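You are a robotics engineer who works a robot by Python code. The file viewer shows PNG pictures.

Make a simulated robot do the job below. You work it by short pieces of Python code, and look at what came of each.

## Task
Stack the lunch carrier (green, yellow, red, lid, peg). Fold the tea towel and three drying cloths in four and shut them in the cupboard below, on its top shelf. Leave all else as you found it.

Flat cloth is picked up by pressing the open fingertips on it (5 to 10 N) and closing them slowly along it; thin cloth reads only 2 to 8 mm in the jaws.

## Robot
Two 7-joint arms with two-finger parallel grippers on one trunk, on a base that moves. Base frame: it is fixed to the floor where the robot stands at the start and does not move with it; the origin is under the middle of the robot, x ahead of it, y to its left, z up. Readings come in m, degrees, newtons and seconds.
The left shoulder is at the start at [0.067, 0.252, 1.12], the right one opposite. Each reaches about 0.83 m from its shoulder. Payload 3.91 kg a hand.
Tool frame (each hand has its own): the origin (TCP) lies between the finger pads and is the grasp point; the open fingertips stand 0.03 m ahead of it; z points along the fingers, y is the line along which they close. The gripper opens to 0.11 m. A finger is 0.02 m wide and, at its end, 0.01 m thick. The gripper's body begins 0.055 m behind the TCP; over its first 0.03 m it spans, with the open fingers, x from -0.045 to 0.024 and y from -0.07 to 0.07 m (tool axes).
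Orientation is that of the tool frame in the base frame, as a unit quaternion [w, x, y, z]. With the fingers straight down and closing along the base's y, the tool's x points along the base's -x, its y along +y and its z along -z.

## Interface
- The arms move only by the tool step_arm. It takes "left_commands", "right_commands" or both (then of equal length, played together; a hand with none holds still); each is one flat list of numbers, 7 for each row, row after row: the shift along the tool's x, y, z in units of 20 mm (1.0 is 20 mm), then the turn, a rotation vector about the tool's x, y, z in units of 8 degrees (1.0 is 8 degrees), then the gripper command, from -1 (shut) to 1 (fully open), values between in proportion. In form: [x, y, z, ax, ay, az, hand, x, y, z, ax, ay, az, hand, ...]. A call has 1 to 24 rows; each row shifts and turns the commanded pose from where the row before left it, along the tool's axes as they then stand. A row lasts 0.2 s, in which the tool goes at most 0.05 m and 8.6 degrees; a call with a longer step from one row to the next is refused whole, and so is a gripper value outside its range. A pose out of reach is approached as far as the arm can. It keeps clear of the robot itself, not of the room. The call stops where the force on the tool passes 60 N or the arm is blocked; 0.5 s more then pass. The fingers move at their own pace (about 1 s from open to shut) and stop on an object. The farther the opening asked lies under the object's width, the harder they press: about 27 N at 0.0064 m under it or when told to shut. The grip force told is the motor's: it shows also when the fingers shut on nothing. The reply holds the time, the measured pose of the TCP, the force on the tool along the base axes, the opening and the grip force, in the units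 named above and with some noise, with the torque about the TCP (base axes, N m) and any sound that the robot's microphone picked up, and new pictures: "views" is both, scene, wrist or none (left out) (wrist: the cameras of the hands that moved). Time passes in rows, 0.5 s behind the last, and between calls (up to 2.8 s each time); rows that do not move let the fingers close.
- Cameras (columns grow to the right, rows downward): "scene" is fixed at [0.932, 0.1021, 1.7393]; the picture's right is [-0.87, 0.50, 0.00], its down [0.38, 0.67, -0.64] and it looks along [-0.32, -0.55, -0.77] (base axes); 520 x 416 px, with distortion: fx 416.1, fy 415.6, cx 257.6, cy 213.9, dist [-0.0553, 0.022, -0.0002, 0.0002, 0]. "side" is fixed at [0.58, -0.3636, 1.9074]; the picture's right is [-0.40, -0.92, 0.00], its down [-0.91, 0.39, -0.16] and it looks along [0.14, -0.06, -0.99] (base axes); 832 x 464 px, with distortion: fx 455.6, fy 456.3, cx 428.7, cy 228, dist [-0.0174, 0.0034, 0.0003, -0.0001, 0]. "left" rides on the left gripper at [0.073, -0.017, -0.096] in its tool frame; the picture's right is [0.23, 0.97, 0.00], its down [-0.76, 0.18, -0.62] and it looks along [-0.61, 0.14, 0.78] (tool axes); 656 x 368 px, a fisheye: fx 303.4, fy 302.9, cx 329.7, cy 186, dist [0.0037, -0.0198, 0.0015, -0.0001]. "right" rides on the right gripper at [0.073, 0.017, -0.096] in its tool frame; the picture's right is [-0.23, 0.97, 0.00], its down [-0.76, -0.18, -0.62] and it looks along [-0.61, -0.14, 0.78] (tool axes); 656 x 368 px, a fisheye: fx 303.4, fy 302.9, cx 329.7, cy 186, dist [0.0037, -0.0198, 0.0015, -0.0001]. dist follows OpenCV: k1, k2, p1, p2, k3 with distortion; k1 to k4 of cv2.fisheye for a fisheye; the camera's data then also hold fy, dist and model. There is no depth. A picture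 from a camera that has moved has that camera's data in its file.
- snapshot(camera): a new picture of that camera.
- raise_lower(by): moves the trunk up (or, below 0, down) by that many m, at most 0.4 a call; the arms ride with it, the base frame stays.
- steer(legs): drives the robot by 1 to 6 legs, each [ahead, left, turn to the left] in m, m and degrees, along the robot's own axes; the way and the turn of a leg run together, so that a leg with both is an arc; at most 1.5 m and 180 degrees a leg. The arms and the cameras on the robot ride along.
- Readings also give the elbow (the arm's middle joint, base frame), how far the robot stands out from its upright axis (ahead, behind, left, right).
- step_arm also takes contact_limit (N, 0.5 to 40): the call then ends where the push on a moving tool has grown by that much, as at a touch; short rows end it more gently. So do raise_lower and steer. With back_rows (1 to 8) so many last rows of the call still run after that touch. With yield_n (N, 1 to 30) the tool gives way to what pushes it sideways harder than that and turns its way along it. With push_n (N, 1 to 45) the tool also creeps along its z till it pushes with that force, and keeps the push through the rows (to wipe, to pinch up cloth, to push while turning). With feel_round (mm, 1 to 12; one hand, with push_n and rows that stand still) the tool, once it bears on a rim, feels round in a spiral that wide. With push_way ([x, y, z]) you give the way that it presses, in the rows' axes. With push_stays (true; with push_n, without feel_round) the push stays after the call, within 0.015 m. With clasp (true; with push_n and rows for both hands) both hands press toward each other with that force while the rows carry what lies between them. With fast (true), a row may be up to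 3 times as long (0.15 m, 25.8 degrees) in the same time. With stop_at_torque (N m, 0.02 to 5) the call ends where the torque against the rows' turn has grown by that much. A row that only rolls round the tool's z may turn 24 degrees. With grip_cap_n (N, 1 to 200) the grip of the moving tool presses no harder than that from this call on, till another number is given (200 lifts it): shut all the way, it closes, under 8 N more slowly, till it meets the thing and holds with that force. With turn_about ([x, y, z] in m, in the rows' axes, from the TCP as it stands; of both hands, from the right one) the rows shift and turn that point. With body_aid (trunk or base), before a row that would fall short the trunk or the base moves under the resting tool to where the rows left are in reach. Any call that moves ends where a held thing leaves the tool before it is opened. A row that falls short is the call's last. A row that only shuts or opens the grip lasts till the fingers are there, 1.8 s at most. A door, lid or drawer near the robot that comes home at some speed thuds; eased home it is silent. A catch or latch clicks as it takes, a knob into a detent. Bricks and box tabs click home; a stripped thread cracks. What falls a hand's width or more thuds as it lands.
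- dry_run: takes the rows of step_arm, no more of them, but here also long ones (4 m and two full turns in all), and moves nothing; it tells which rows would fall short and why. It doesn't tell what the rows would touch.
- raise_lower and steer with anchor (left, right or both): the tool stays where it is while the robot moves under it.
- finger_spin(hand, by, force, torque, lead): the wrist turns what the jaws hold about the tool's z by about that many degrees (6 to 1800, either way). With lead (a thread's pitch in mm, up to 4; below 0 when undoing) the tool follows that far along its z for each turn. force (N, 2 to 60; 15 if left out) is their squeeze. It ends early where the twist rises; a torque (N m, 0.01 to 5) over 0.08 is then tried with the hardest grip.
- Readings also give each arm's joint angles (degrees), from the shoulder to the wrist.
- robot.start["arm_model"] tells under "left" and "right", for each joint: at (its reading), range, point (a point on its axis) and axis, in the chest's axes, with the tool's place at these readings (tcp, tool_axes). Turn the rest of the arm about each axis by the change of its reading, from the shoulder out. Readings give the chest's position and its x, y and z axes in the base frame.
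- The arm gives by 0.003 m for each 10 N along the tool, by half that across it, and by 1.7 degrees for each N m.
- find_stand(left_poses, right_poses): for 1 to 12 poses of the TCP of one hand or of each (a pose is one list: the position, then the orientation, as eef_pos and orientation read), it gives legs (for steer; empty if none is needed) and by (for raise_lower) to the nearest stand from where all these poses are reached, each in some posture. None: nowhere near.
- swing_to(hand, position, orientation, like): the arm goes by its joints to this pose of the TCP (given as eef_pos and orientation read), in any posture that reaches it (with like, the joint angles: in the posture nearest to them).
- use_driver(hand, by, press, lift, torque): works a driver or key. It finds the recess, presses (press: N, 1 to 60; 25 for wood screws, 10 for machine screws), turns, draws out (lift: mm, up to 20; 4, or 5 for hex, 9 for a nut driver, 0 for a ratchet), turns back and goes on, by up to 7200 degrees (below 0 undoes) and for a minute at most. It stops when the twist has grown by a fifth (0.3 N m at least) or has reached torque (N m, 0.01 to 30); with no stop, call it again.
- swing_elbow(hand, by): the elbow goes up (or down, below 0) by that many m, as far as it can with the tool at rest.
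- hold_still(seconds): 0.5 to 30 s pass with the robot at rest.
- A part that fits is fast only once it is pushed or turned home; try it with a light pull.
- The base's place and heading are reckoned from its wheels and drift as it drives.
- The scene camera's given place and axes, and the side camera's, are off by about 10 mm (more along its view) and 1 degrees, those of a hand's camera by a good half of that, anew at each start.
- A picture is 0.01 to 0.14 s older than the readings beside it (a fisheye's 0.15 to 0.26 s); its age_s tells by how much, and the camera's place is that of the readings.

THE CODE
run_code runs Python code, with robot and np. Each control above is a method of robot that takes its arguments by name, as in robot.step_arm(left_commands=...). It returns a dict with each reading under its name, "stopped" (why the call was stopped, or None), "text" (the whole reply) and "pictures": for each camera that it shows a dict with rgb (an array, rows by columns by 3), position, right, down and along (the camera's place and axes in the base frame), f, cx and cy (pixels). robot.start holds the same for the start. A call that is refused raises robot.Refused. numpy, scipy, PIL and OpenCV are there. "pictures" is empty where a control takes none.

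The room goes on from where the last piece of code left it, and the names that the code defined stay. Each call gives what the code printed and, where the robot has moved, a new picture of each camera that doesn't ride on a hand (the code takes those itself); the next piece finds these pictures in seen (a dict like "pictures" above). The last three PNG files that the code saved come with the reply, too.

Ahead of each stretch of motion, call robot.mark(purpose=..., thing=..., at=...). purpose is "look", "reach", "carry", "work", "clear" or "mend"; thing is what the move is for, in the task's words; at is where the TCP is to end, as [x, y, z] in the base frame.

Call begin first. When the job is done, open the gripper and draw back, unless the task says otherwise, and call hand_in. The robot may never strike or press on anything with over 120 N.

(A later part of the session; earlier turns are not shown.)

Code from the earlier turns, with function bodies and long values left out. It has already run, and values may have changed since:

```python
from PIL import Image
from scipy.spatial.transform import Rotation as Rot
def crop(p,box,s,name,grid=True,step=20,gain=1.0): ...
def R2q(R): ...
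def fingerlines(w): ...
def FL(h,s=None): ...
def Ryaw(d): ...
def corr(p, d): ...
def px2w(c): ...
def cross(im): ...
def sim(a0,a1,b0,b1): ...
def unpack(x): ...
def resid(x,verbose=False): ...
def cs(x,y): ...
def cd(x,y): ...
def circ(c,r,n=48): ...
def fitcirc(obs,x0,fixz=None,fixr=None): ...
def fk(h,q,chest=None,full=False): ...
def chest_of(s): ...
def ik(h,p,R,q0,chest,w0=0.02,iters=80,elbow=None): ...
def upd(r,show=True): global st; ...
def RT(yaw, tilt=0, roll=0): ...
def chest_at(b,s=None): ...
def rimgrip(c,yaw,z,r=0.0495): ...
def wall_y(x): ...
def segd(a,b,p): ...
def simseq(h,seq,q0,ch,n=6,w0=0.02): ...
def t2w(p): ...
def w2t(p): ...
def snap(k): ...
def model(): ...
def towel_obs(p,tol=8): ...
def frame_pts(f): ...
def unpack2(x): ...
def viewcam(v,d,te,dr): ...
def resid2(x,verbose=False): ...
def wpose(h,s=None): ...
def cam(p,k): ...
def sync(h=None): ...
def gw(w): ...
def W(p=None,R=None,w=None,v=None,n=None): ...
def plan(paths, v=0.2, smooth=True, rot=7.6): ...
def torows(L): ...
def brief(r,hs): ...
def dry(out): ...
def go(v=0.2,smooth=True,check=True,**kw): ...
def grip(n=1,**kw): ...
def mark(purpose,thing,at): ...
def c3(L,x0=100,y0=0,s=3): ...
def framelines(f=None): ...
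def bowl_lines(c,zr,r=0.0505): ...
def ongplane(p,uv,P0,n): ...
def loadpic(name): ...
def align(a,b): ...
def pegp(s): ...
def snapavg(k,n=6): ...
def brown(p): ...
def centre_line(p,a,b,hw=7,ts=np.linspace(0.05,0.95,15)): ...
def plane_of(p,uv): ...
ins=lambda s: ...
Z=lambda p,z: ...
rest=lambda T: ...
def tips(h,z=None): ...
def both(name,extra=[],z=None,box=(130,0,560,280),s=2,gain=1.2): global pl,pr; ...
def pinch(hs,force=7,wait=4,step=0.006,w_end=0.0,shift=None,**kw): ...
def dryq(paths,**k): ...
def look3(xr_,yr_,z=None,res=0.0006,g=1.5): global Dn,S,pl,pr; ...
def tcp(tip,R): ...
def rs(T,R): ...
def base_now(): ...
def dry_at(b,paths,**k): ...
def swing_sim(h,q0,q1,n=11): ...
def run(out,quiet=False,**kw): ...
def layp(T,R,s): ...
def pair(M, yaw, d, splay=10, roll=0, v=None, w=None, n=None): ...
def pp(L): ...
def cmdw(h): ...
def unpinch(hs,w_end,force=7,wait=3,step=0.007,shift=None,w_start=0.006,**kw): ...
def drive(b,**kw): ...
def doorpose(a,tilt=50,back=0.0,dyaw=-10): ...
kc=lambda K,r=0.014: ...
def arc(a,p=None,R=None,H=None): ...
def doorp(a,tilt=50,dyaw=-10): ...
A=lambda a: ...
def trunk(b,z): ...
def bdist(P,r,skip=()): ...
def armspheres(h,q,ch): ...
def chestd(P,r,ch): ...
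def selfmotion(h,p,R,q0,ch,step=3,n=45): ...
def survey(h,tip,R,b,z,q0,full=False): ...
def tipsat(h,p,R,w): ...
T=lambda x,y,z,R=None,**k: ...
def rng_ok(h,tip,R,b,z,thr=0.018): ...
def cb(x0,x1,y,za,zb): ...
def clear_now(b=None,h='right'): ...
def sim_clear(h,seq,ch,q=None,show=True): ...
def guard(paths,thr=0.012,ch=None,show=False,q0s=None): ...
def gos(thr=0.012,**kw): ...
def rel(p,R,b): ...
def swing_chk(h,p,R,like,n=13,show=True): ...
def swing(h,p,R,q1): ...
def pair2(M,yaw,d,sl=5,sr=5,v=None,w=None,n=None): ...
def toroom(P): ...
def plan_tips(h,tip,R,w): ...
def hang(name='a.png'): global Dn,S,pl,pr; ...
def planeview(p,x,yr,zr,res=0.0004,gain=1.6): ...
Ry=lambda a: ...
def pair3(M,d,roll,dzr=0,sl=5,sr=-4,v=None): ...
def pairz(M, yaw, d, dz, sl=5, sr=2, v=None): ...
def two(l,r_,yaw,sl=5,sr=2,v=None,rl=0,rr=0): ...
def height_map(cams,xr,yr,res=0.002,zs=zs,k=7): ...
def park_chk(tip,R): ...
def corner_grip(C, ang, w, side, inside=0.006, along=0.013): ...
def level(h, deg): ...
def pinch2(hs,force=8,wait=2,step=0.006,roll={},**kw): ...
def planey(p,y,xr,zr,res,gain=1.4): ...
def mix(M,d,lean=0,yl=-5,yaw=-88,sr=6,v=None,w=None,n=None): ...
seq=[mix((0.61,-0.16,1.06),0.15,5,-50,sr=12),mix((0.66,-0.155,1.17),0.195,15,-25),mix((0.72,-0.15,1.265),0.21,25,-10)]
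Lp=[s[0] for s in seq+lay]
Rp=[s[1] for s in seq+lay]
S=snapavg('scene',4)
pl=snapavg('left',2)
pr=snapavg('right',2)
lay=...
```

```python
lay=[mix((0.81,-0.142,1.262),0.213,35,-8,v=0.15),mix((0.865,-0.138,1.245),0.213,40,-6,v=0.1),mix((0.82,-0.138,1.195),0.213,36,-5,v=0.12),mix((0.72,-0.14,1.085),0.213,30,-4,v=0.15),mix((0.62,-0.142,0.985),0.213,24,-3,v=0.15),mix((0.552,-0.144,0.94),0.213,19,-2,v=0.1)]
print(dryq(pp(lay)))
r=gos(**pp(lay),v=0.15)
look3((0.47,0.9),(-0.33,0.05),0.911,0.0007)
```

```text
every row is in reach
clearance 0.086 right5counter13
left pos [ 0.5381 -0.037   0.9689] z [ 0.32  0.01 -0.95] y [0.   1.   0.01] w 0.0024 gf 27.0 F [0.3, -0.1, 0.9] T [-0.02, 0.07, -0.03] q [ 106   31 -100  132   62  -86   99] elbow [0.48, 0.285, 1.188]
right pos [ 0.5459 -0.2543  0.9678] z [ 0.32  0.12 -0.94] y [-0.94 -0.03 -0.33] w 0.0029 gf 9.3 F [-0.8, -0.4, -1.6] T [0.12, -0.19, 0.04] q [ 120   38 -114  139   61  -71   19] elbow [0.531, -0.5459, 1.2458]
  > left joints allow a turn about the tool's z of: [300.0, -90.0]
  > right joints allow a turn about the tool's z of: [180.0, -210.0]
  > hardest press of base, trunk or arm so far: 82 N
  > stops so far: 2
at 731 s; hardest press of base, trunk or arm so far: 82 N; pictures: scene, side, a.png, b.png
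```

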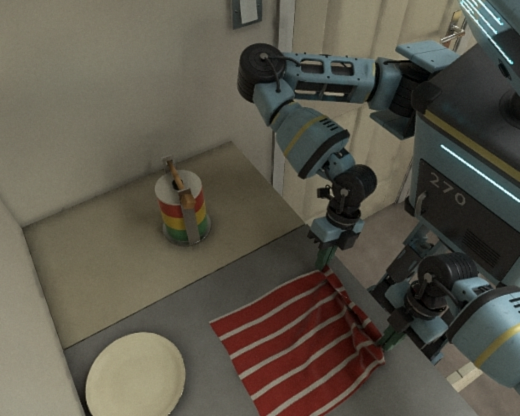

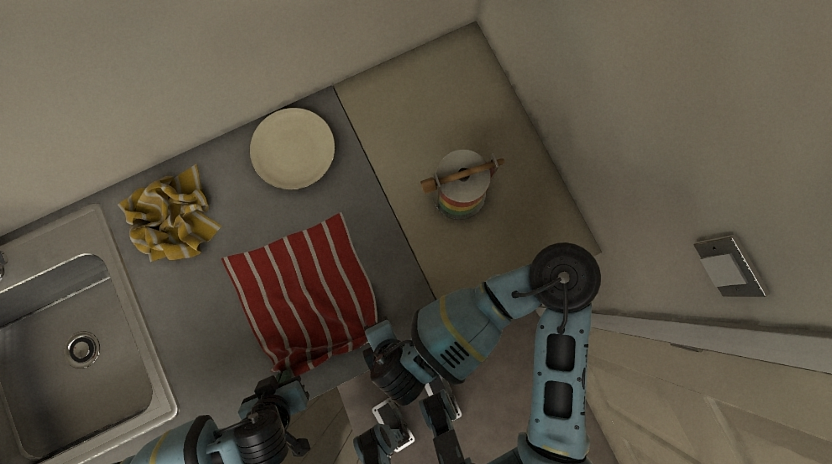

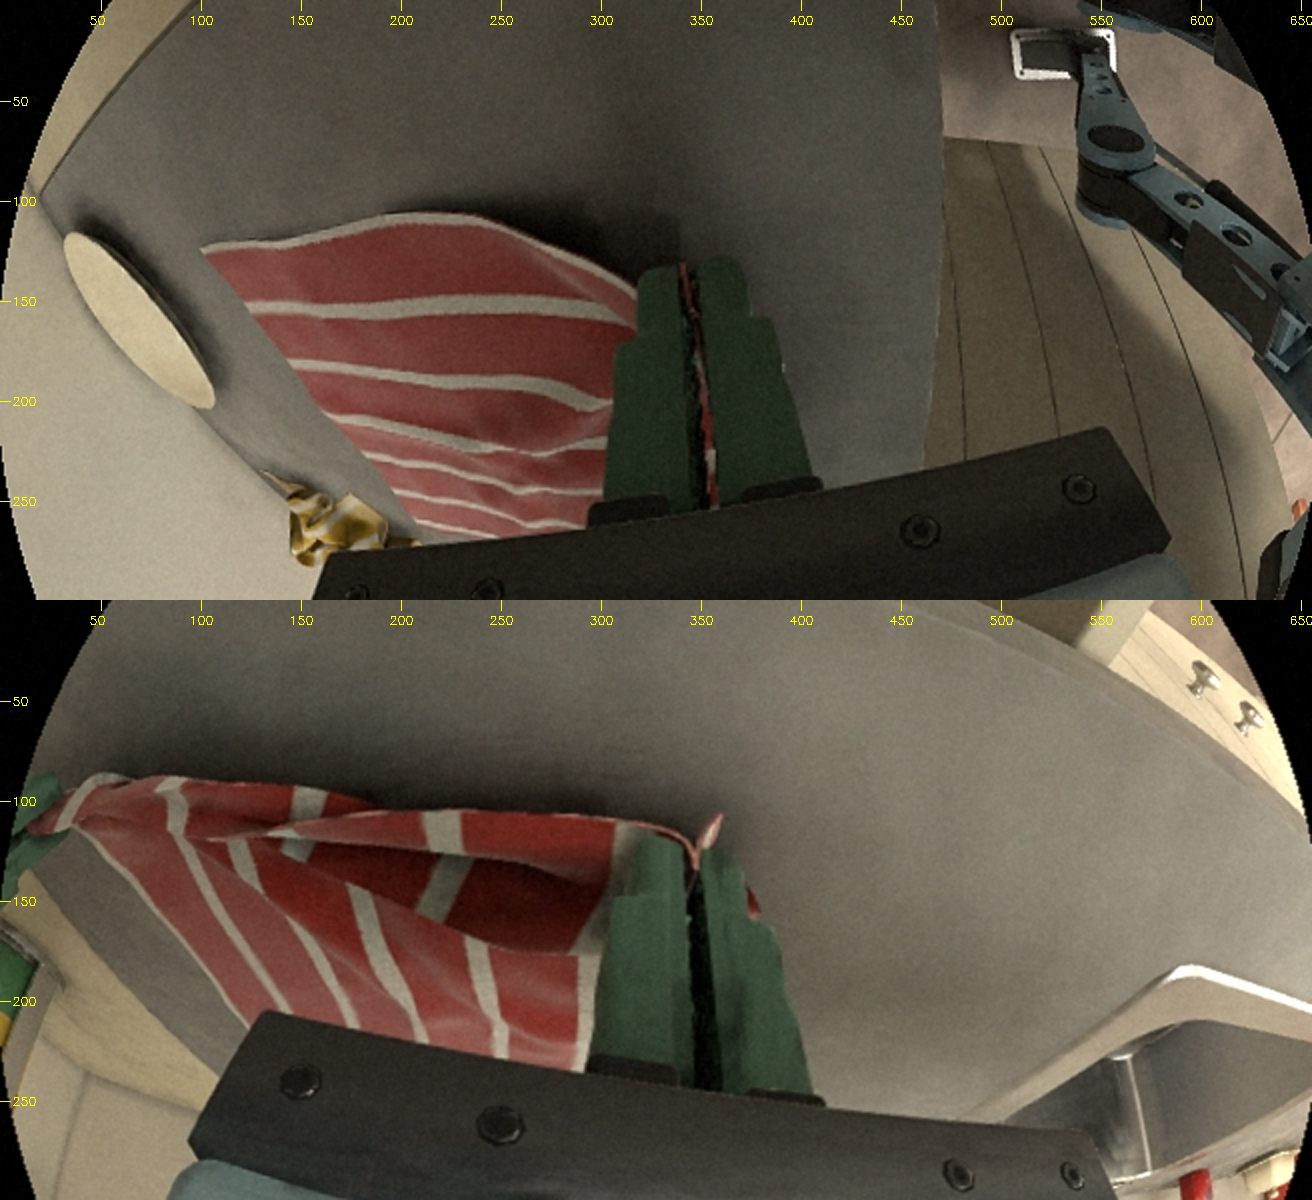

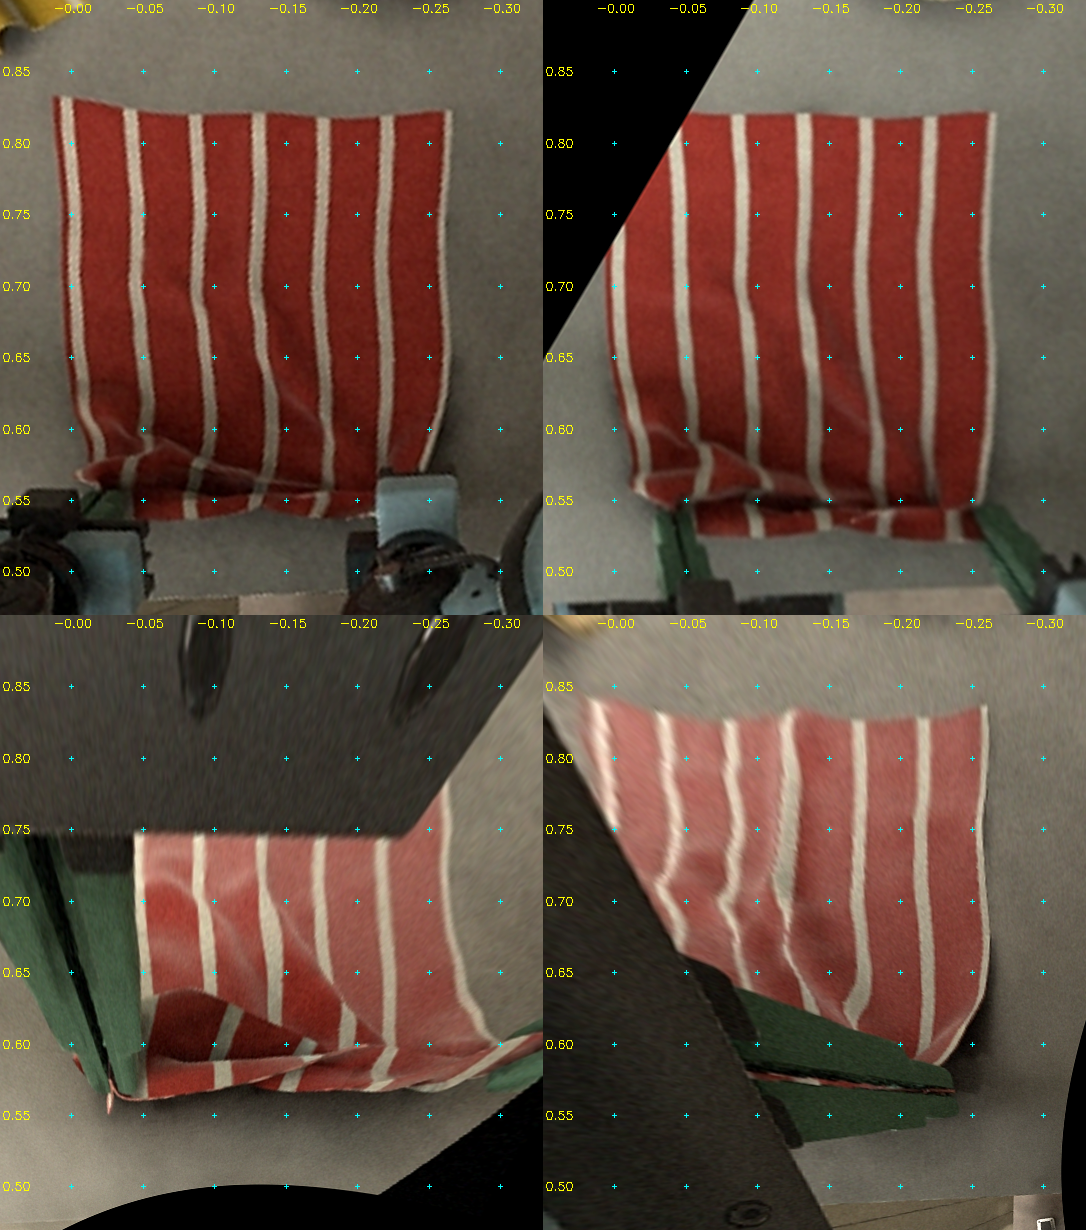

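```python
def Lm(x,y,z,lean,yl=-2,**k): R=Rot.from_rotvec(np.radians(lean)*np.array([np.cos(np.radians(-88)),np.sin(np.radians(-88)),0])).as_matrix()@RT(2+yl,0); return T(x,y,z,R,**k)
def Rm(x,y,z,lean,sr=6,**k): R=Rot.from_rotvec(np.radians(lean)*np.array([np.cos(np.radians(-88)),np.sin(np.radians(-88)),0])).as_matrix()@RT(92,sr); return T(x,y,z,R,**k)
Lp=[Lm(0.518,-0.038,0.928,12,v=0.06),Lm(0.513,-0.038,0.917,8,v=0.05),Lm(0.513,-0.024,0.916,8,w=0.042,n=5)]
Rp=[Rm(0.550,-0.251,0.934,14,v=0.06),Rm(0.546,-0.251,0.924,8,v=0.05),Rm(0.533,-0.251,0.922,3,w=0.034,n=5)]
print(dryq({'left':Lp,'right':Rp}))
r=gos(left=Lp,right=Rp)
look3((0.46,0.7),(-0.31,0.04),0.911,0.00055)
```

```text
every row is in reach
clearance 0.080 left2counter14
left pos [ 0.508  -0.0236  0.9465] z [ 0.14  0.   -0.99] y [0. 1. 0.] w 0.0421 gf 0.0 F [0.9, -0.8, 0.2] T [0.08, 0.12, 0.03] q [103  34 -99 132  70 -85  95] elbow [0.468, 0.301, 1.172]
right pos [ 0.5312 -0.2544  0.9517] z [ 0.05  0.11 -0.99] y [-1.   -0.03 -0.05] w 0.0342 gf 0.2 F [-0.4, -0.6, -0.2] T [0.06, -0.06, 0.01] q [ 118   38 -113  132   80  -66    7] elbow [0.53, -0.5481, 1.239]
  > left joints allow a turn about the tool's z of: [280.0, -80.0]
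  > right joints allow a turn about the tool's z of: [170.0, -180.0]
  > hardest press of base, trunk or arm so far: 82 N
  > stops so far: 2
at 734 s; hardest press of base, trunk or arm so far: 82 N; pictures: scene, side, a.png, b.png
```

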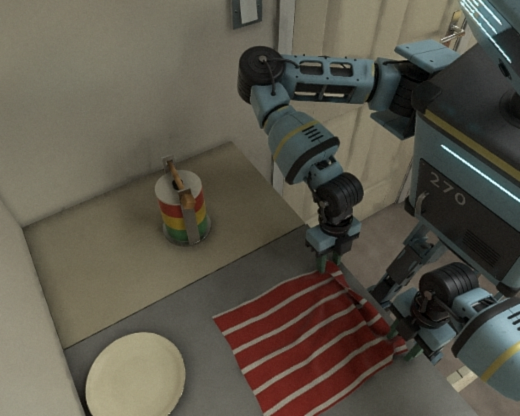

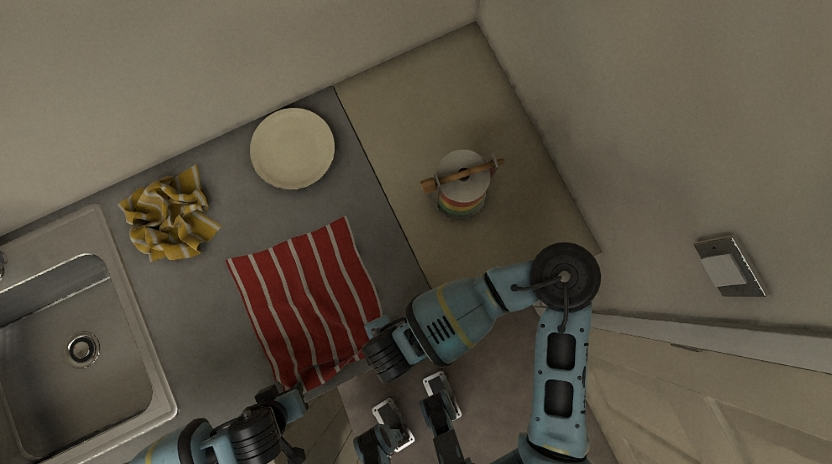

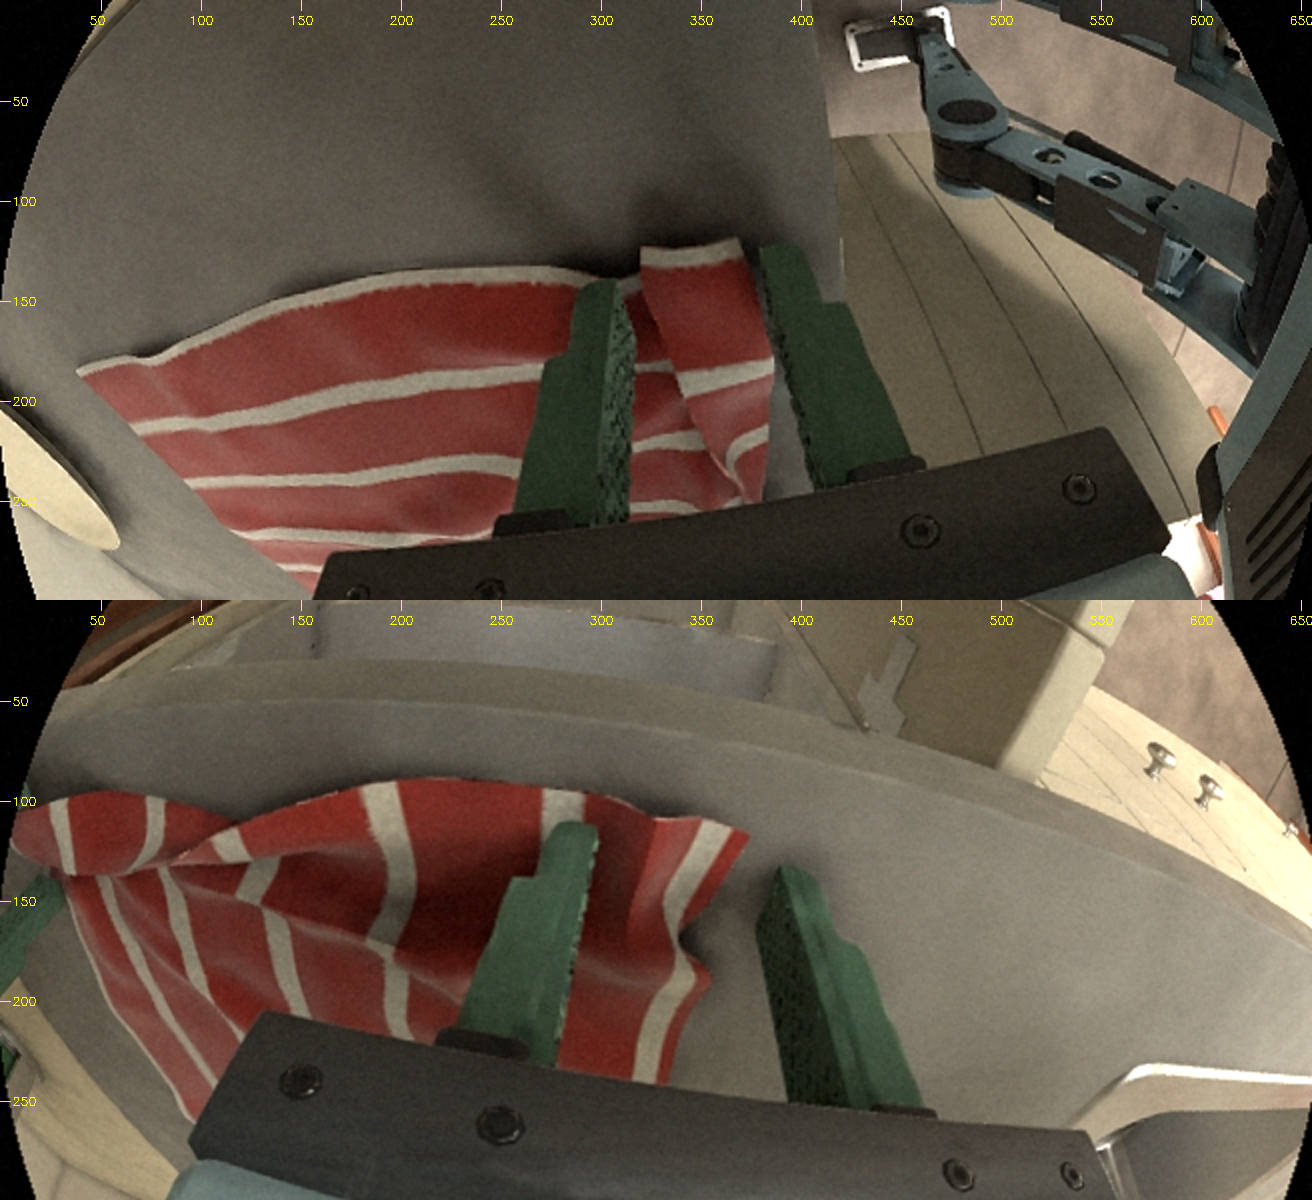

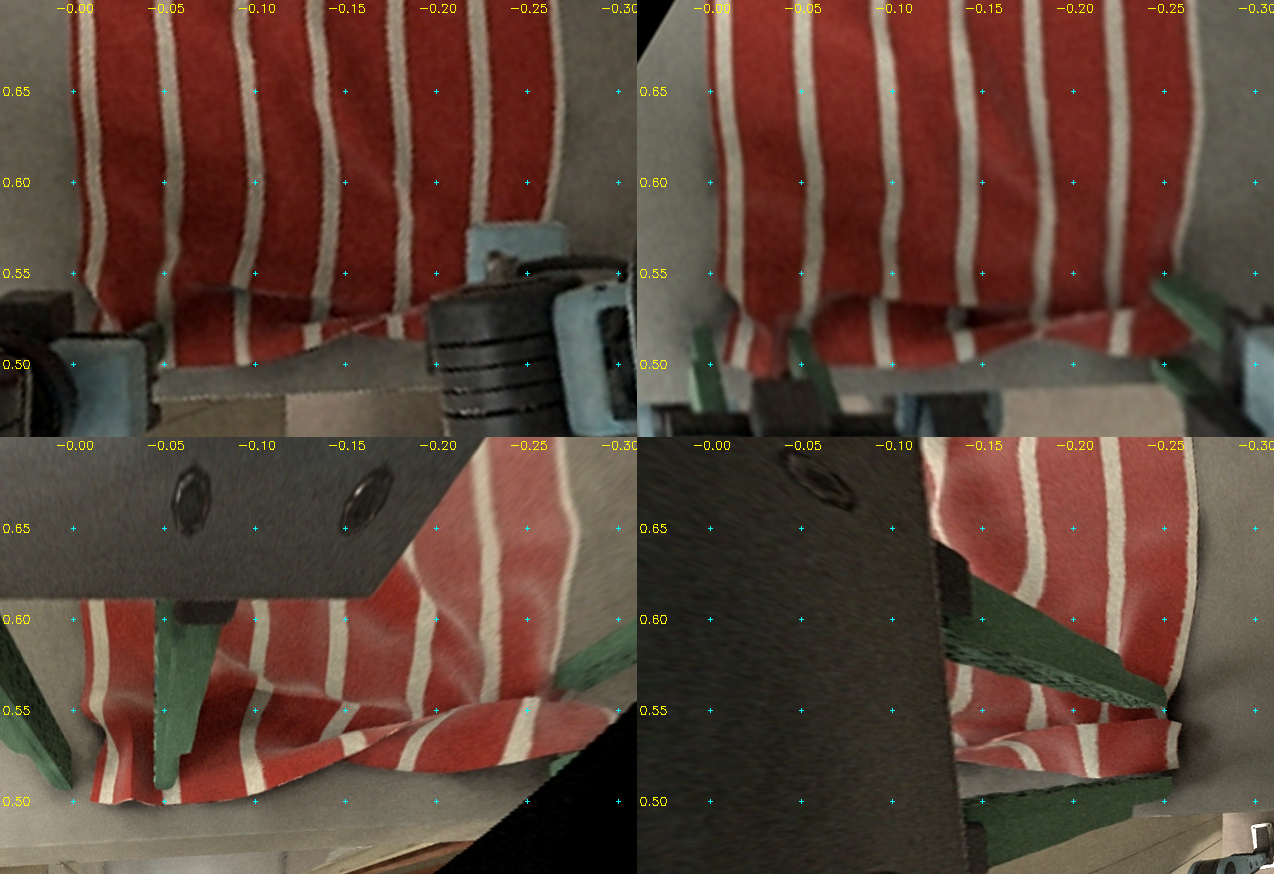

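```python
Rp=[Rm(0.515,-0.248,0.925,0,w=0.036,v=0.05),Rm(0.492,-0.248,0.930,-4,w=0.04,v=0.06),Rm(0.465,-0.248,0.926,-8,w=0.044,v=0.06),Rm(0.47,-0.25,0.965,-6,w=0.05,v=0.1),Rm(0.56,-0.255,1.0,0,w=0.054)]
Lp=[Lm(0.513,-0.022,0.935,8,w=0.044),Lm(0.52,-0.018,0.96,8,yl=-12),Lm(0.54,-0.012,0.98,6,yl=-35),Lm(0.56,-0.01,0.995,4,yl=-58),T(0.585,-0.012,1.0,RT(-88,8),w=0.054)]
print(dryq({'left':Lp,'right':Rp}))
r=gos(left=Lp,right=Rp)
look3((0.46,0.86),(-0.31,0.04),0.911,0.00065)
```

```text
every row is in reach
clearance 0.084 right2counter14
left pos [ 0.5844 -0.0071  1.0306] z [ 0.01 -0.14 -0.99] y [1.   0.04 0.  ] w 0.0542 gf 0.0 F [0.2, -1.0, -0.1] T [0.13, 0.01, 0.01] q [111  38 -91 116  94 -82 -16] elbow [0.455, 0.321, 1.2171]
right pos [ 0.5599 -0.2585  1.0296] z [-0.01  0.11 -0.99] y [-1.   -0.03  0.01] w 0.0531 gf 0.1 F [-0.3, -0.4, -0.4] T [0.04, -0.03, 0.01] q [ 125   41 -105  126   98  -73   -4] elbow [0.518, -0.56, 1.2741]
  > left joints allow a turn about the tool's z of: [150.0, -190.0]
  > right joints allow a turn about the tool's z of: [190.0, -160.0]
  > hardest press of base, trunk or arm so far: 82 N
  > stops so far: 2
at 738 s; hardest press of base, trunk or arm so far: 82 N; pictures: scene, side, a.png, b.png
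```

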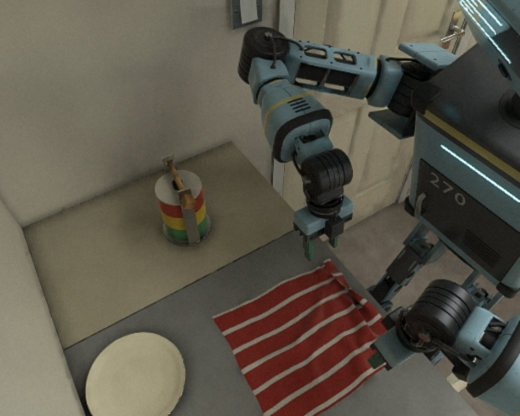

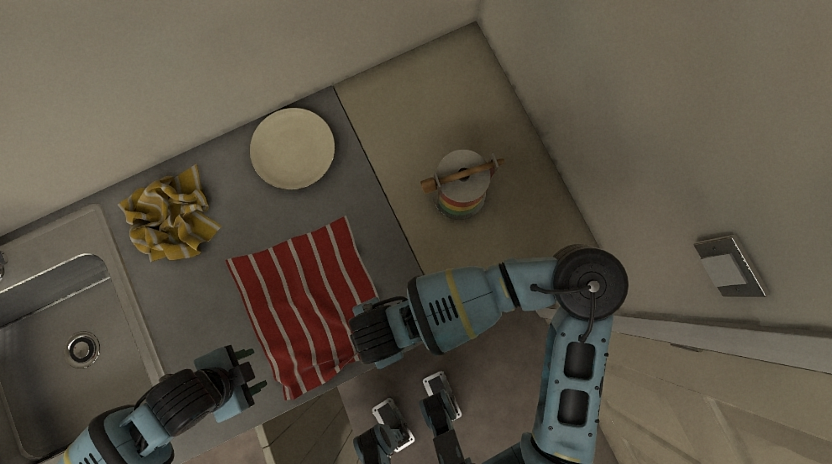

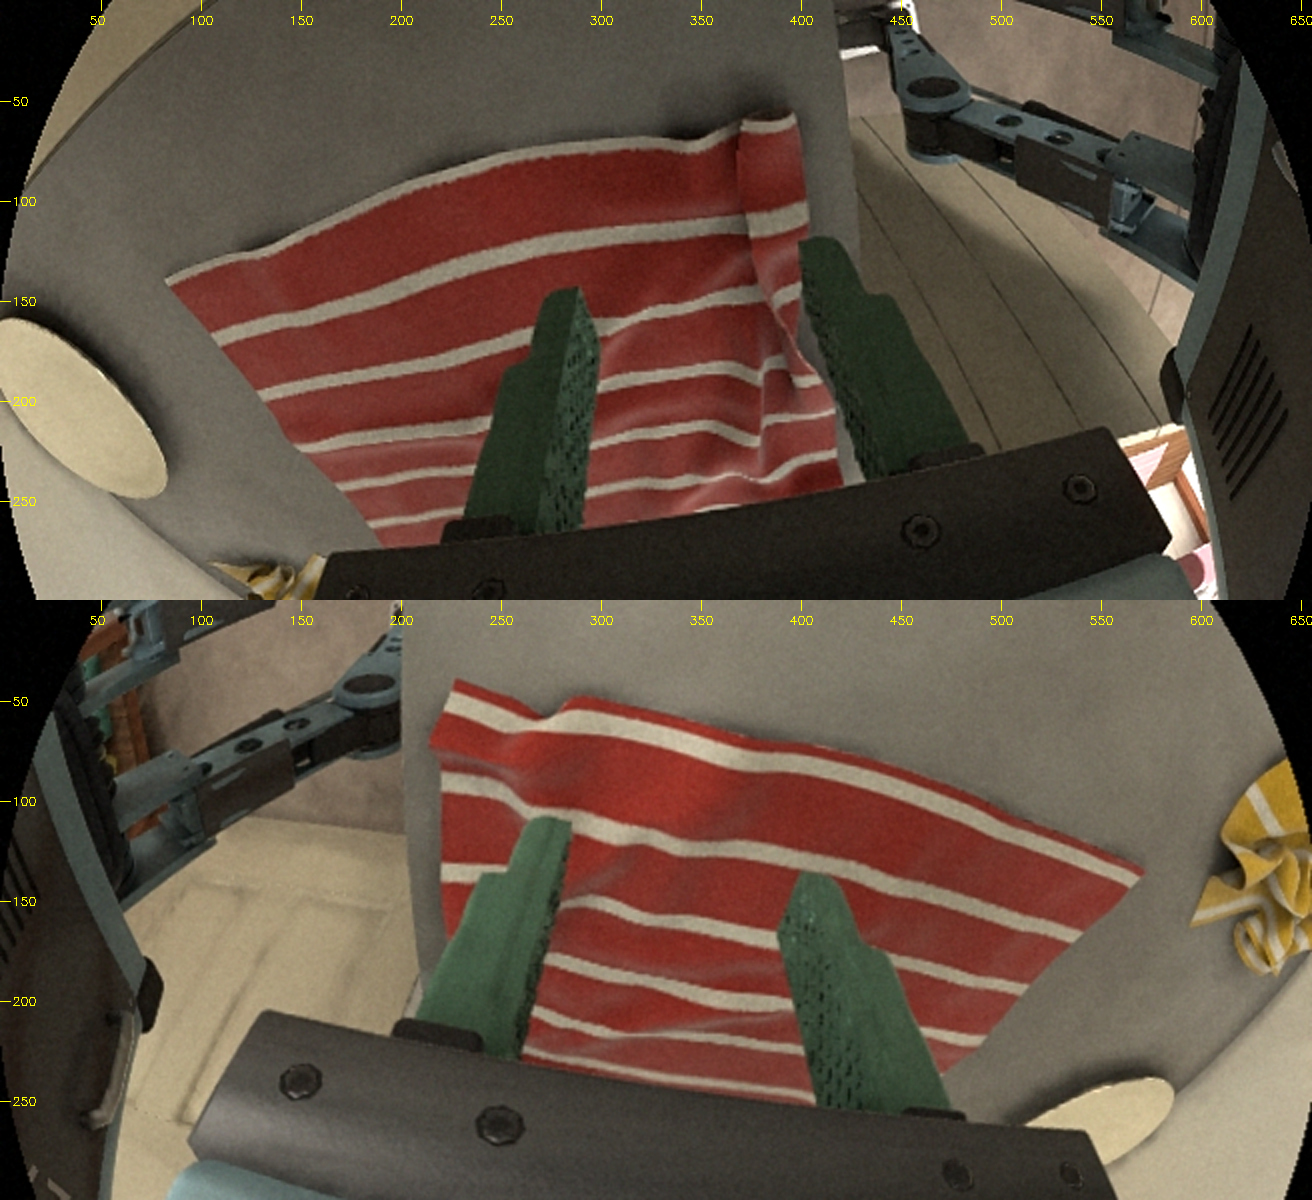

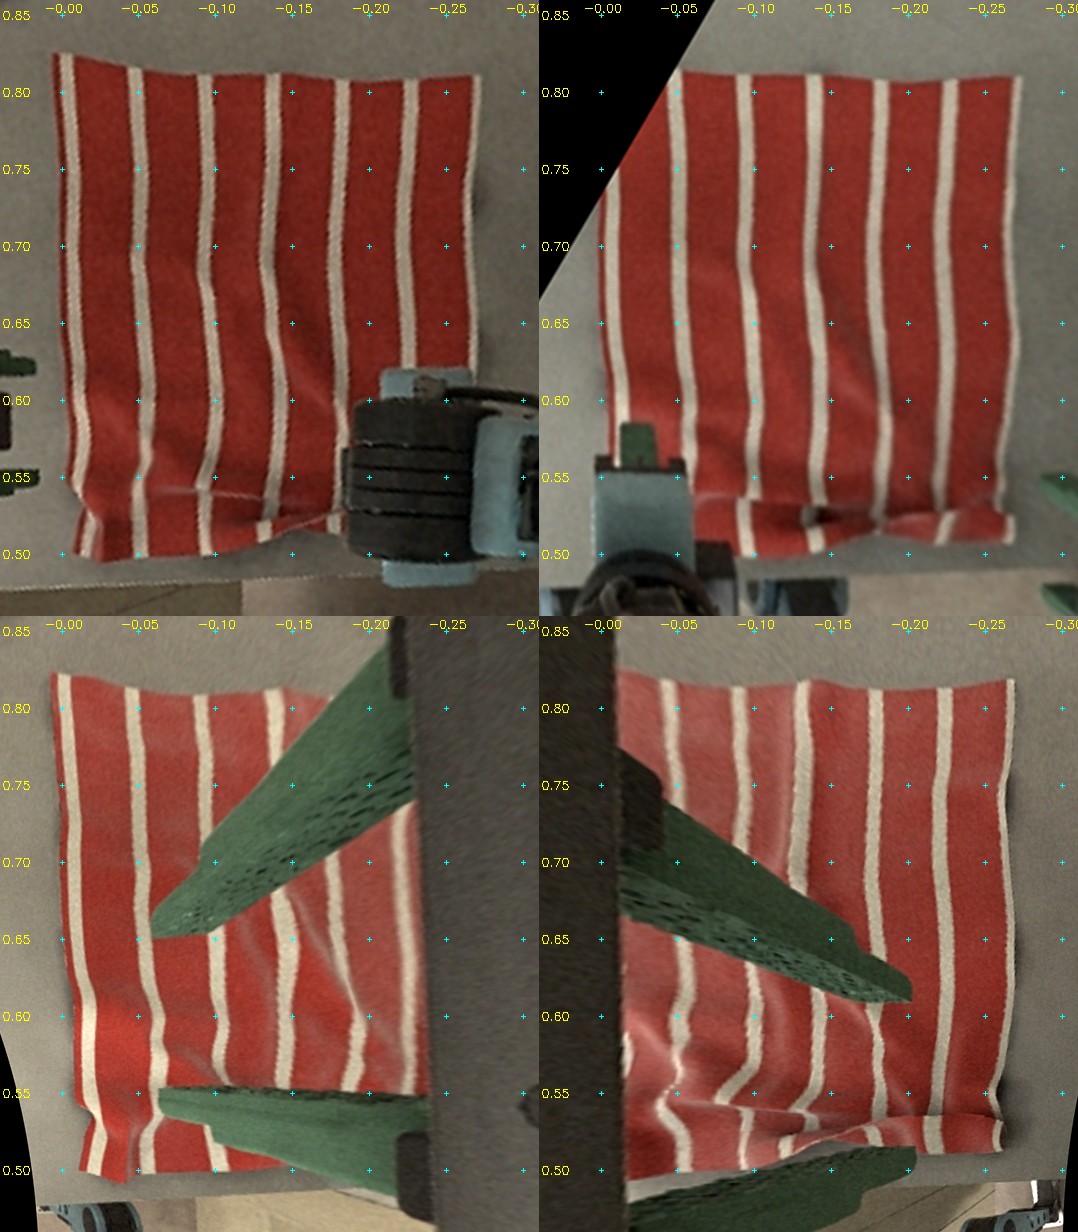

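```python
M1=np.array([0.653,-0.135,0.0])
a,b=pair((0.653,-0.135,0.915),-91,0.21,6,w=0.047,v=0.06); b['p']=b['p']+np.array([0,0,0.004])
seq=[pair((0.65,-0.135,0.95),-91,0.215,6,w=0.047),(a,b)]
mark('reach','red cloth, middle line',b['p'])
r=gos(**pp(seq),v=0.15)
r=pinch2(['left','right'],8,wait=3,step=0.0066,roll={'left':0.6})
mark('work','red cloth, first fold',pair((0.60,-0.135,1.09),-91,0.21,6)[1]['p'])
r=gos(**pp([pair((0.653,-0.135,0.95),-91,0.21,6,v=0.07),pair((0.653,-0.135,1.10),-90,0.212,6,v=0.14)]))
S=snapavg('scene',3); Dn=snapavg('side',2); pl=snapavg('left',2); pr=snapavg('right',2)
Image.fromarray(np.vstack([crop(pr,(0,0,656,300),2,None,step=50,gain=1.2),crop(pl,(0,0,656,300),2,None,step=50,gain=1.2)])).save('a.png')
Image.fromarray(crop(S,(230,200,420,416),4,None,gain=1.6)).save('b.png')
```

```text
clearance 0.069 right1carrier7
left pos [ 0.6539 -0.0259  0.9449] z [-0.   -0.1  -0.99] y [ 1.   -0.02 -0.  ] w 0.0475 gf 0.1 F [0.3, -1.1, -0.3] T [0.12, 0.05, 0.01] q [103  28 -95  96  87 -78 -28] elbow [0.486, 0.271, 1.1729]
right pos [ 0.6508 -0.2433  0.9485] z [ 0.    0.11 -0.99] y [-1.    0.02  0.  ] w 0.047 gf 0.1 F [-0.2, -0.2, -0.2] T [0.02, -0.03, 0.01] q [ 115   33 -110  105   93  -67  -14] elbow [0.5449, -0.5211, 1.229]
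  > left joints allow a turn about the tool's z of: [140.0, -200.0]
  > right joints allow a turn about the tool's z of: [200.0, -150.0]
  > hardest press of base, trunk or arm so far: 82 N
  > stops so far: 2
left pos [ 0.653  -0.0276  0.9413] z [ 0.01 -0.1  -0.99] y [ 1.   -0.02  0.01] w 0.0057 gf 3.5 F [-0.5, -1.5, 9.6] T [0.14, 0.16, 0.03] q [102  28 -95  96  86 -77 -27] elbow [0.486, 0.2709, 1.1692]
right pos [ 0.6515 -0.2421  0.9441] z [ 0.01  0.11 -0.99] y [-1.    0.02 -0.  ] w 0.0022 gf 26.7 F [0.2, 0.4, 8.8] T [0.03, -0.06, 0.01] q [ 114   33 -109  104   92  -67  -14] elbow [0.5452, -0.5199, 1.224]
  > left_mean force: [-0.07, -1.24, 7.98]
  > right_mean force: [0.04, -0.1, 7.77]
  > left joints allow a turn about the tool's z of: [140.0, -200.0]
  > right joints allow a turn about the tool's z of: [200.0, -150.0]
  > hardest press of base, trunk or arm so far: 82 N
  > stops so far: 2
clearance 0.080 right0carrier7
left pos [ 0.6547 -0.0247  1.1297] z [-0.   -0.11 -0.99] y [ 1.   -0.01 -0.  ] w 0.0022 gf 26.9 F [0.7, -0.8, -0.4] T [0.1, 0.09, 0.01] q [118  28 -83  94 102 -95 -27] elbow [0.4851, 0.2691, 1.257]
right pos [ 0.6534 -0.2437  1.1297] z [-0.   0.1 -1. ] y [-1.    0.01  0.  ] w 0.0022 gf 26.7 F [-0.4, -0.4, -0.4] T [0.05, -0.04, 0.0] q [130  34 -98 102 110 -85 -18] elbow [0.5259, -0.524, 1.3102]
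  > left joints allow a turn about the tool's z of: [140.0, -230.0]
  > right joints allow a turn about the tool's z of: [210.0, -150.0]
  > hardest press of base, trunk or arm so far: 82 N
  > stops so far: 2
at 753 s; hardest press of base, trunk or arm so far: 82 N; pictures: scene, side, a.png, b.png
```

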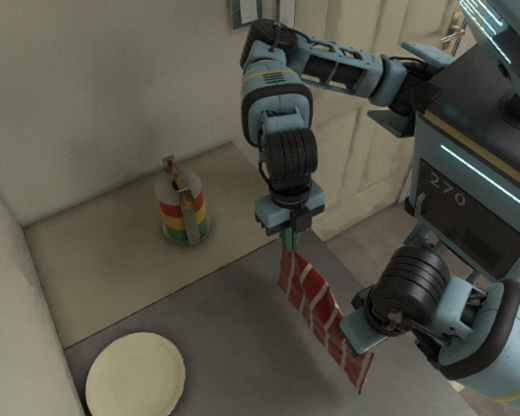

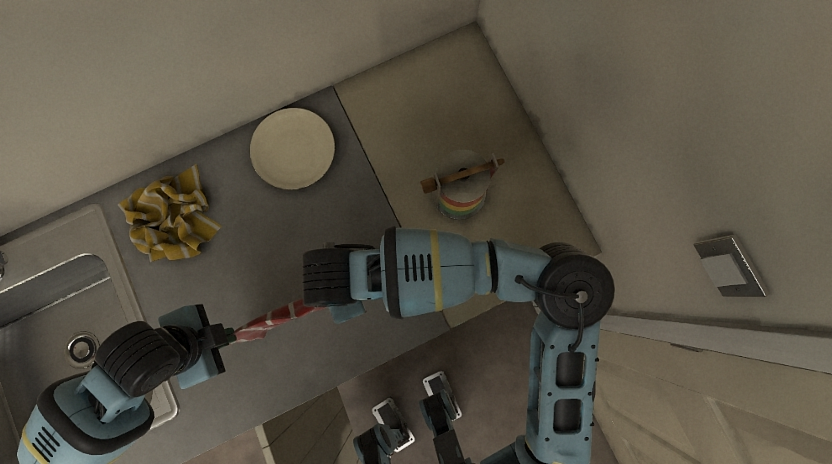

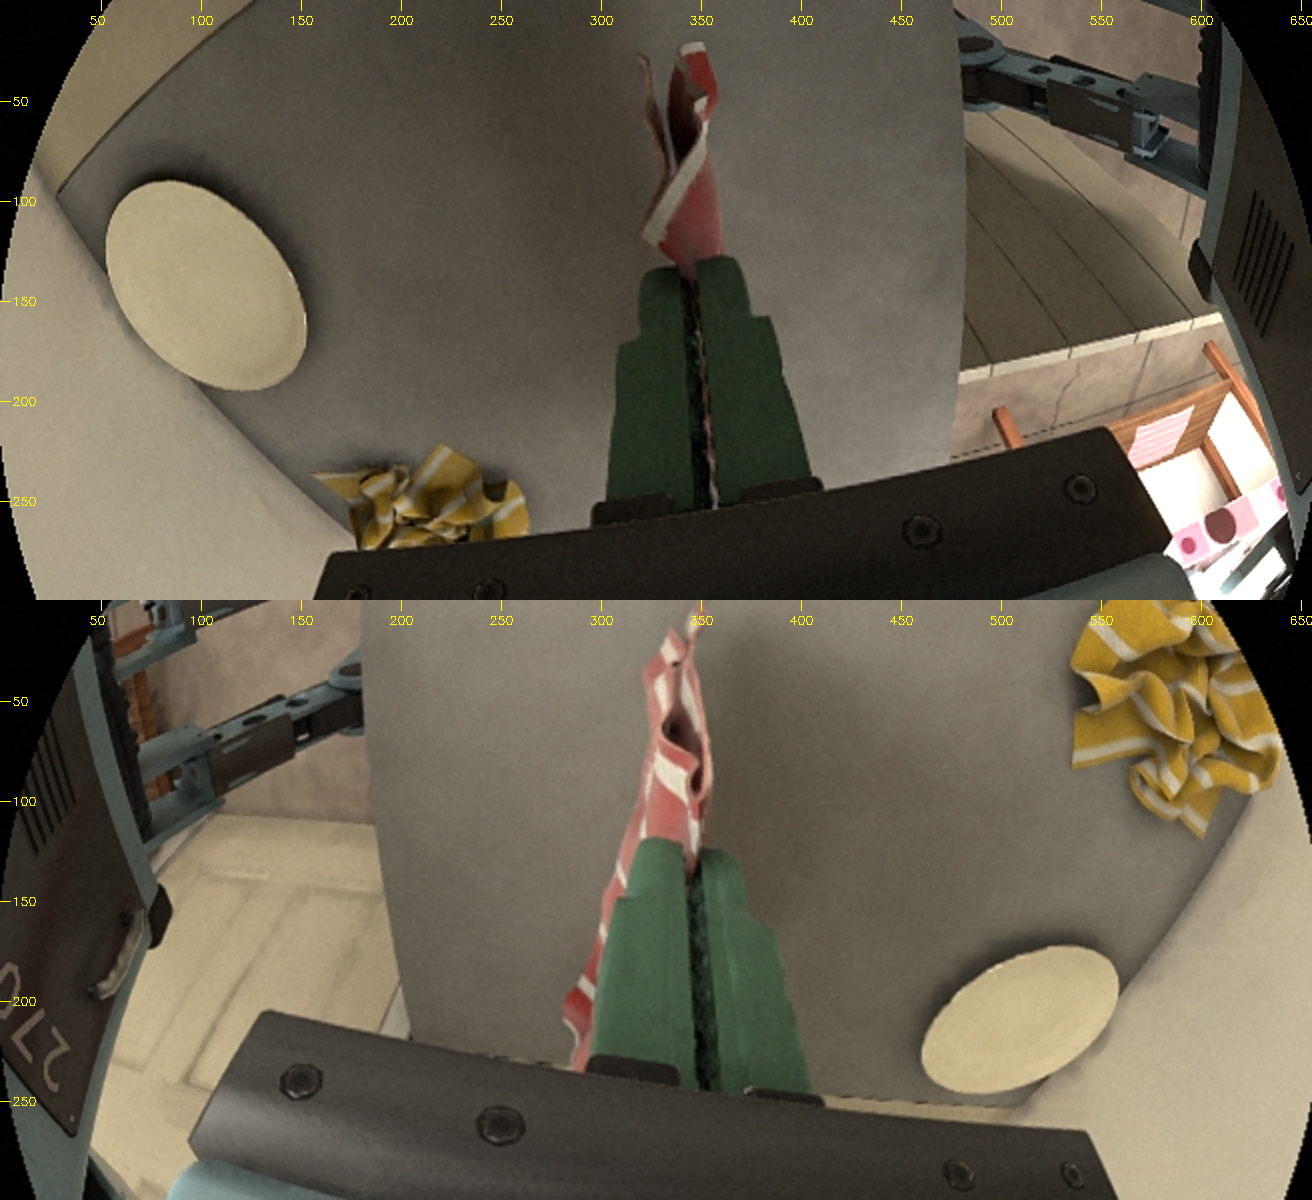

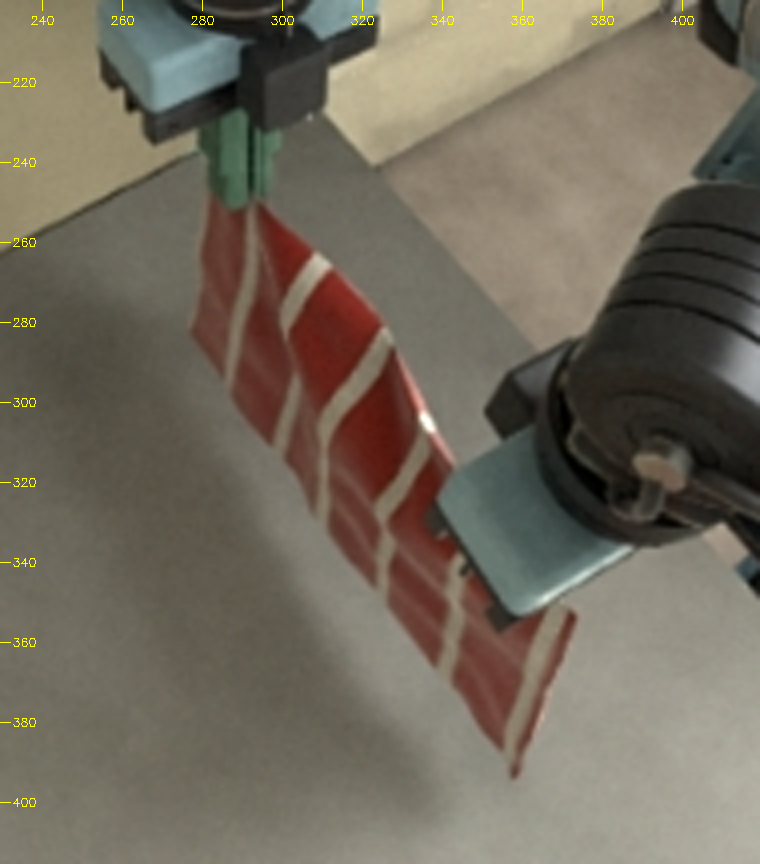

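```python
pl=snapavg('left',4); pr=snapavg('right',4)
a=crop(pr,(290,0,400,150),6,None,gain=1.7,step=10); b=crop(pl,(270,0,380,250),4,None,gain=1.0,step=20)
h=min(a.shape[0],b.shape[0]); Image.fromarray(np.hstack([np.pad(a,((0,b.shape[0]-a.shape[0]),(0,0),(0,0))),b])).save('a.png')
```

```text
at 754 s; hardest press of base, trunk or arm so far: 82 N; pictures: a.png
```

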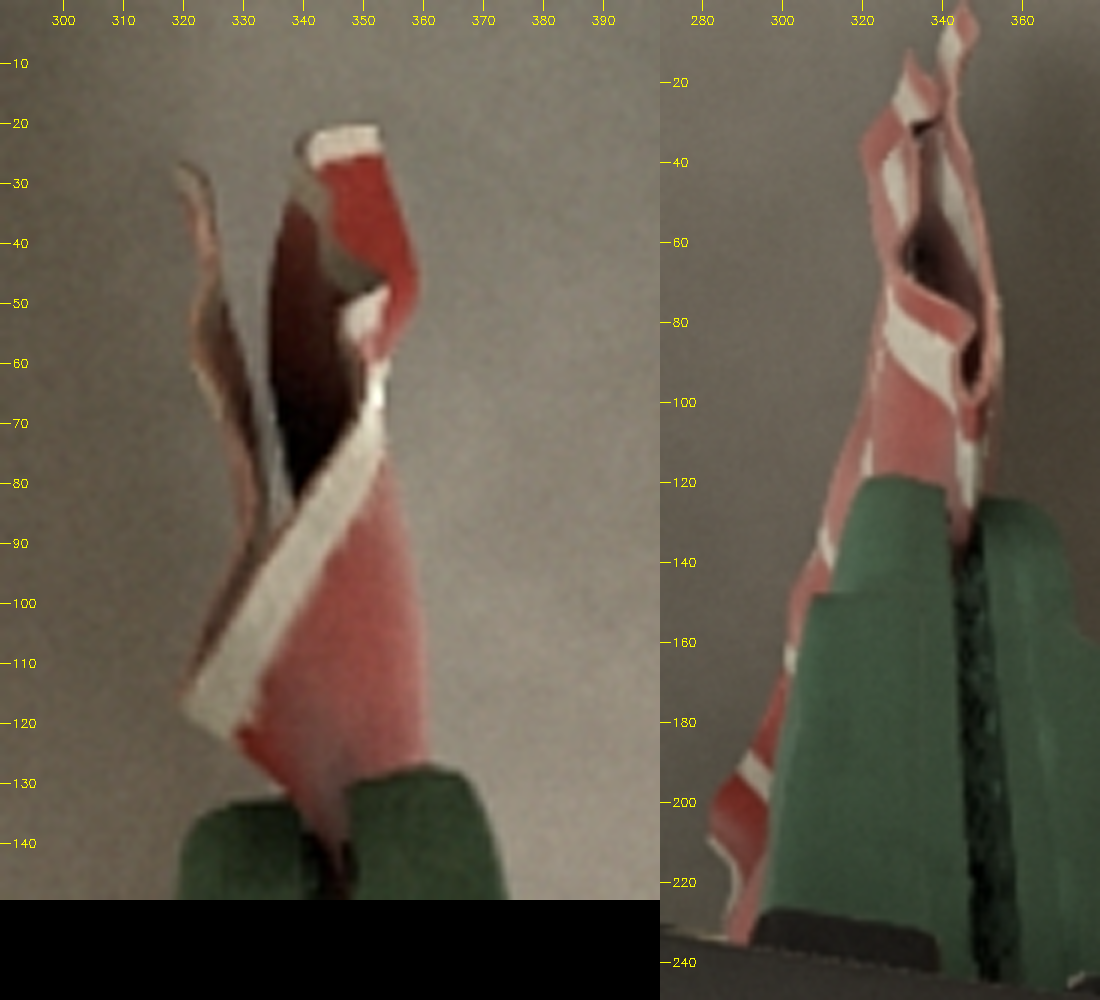

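```python
seq=[pair((0.56,-0.145,1.075),-89,0.212,6,-12,v=0.15),pair((0.535,-0.148,1.055),-88,0.212,6,-20,v=0.08),pair((0.575,-0.148,1.02),-88,0.212,6,-25,v=0.1),pair((0.66,-0.148,0.965),-88,0.212,6,-24,v=0.12),pair((0.712,-0.148,0.935),-88,0.212,6,-18,v=0.08)]
print(guard(pp(seq),None,show=True)); print(dryq(pp(seq)))
r=gos(**pp(seq),v=0.15)
look3((0.5,0.8),(-0.32,0.03),0.912,0.00055)
```

```text
left 0 [ 0.564 -0.036  1.104] min 0.229 counter13 [115  27 -83 105 111 -95 -13] elbow [0.49 0.27 1.24] err 0.000
   left 1 [ 0.541 -0.039  1.083] min 0.199 counter13 [112  27 -84 106 115 -95 -11] elbow [0.49 0.27 1.22] err 0.000
   left 2 [ 0.584 -0.038  1.047] min 0.157 counter13 [108  23 -86  92 115 -97 -21] elbow [0.5  0.25 1.2 ] err 0.000
   left 3 [ 0.668 -0.039  0.992] min 0.104 counter13 [104  14 -89  67 109 -98 -37] elbow [0.52 0.19 1.18] err 0.000
   left 4 [ 0.717 -0.039  0.963] min 0.082 counter13 [103   8 -91  53 103 -94 -47] elbow [0.52 0.16 1.17] err 0.000
   right 0 [ 0.568 -0.254  1.104] min 0.104 frame4 [128  42 -98 115 118 -86 -14] elbow [ 0.51 -0.57  1.29] err 0.000
   right 1 [ 0.549 -0.257  1.083] min 0.105 frame4 [125  42 -99 115 122 -86 -16] elbow [ 0.51 -0.57  1.27] err 0.000
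   right 2 [ 0.591 -0.257  1.047] min 0.097 carrier7 [ 119   38 -102  102  122  -88  -24] elbow [ 0.53 -0.55  1.25] err 0.000
   right 3 [ 0.676 -0.257  0.992] min 0.051 peg8 [ 113   30 -104   80  118  -90  -39] elbow [ 0.55 -0.5   1.22] err 0.000
   right 4 [ 0.725 -0.257  0.963] min 0.036 peg8 [ 110   26 -104   70  113  -86  -45] elbow [ 0.56 -0.48  1.21] err 0.000
(np.float64(0.03557985366168273), 'right4peg8')
every row is in reach
clearance 0.036 right4peg8
left pos [ 0.7188 -0.0376  0.9626] z [-0.31 -0.12 -0.94] y [ 0.95  0.03 -0.31] w 0.0022 gf 27.1 F [0.4, -0.6, -1.2] T [0.04, 0.1, -0.04] q [103  11 -92  56 104 -94 -47] elbow [0.5199, 0.1779, 1.171]
right pos [ 0.7253 -0.2583  0.9622] z [-0.32  0.09 -0.94] y [-0.95 -0.02  0.32] w 0.0022 gf 26.7 F [0.3, 0.6, 1.0] T [-0.1, -0.01, 0.04] q [ 110   23 -104   68  114  -86  -44] elbow [0.5649, -0.464, 1.206]
  > left joints allow a turn about the tool's z of: [120.0, -220.0]
  > right joints allow a turn about the tool's z of: [230.0, -130.0]
  > hardest press of base, trunk or arm so far: 82 N
  > stops so far: 2
at 758 s; hardest press of base, trunk or arm so far: 82 N; pictures: scene, side, a.png, b.png
```

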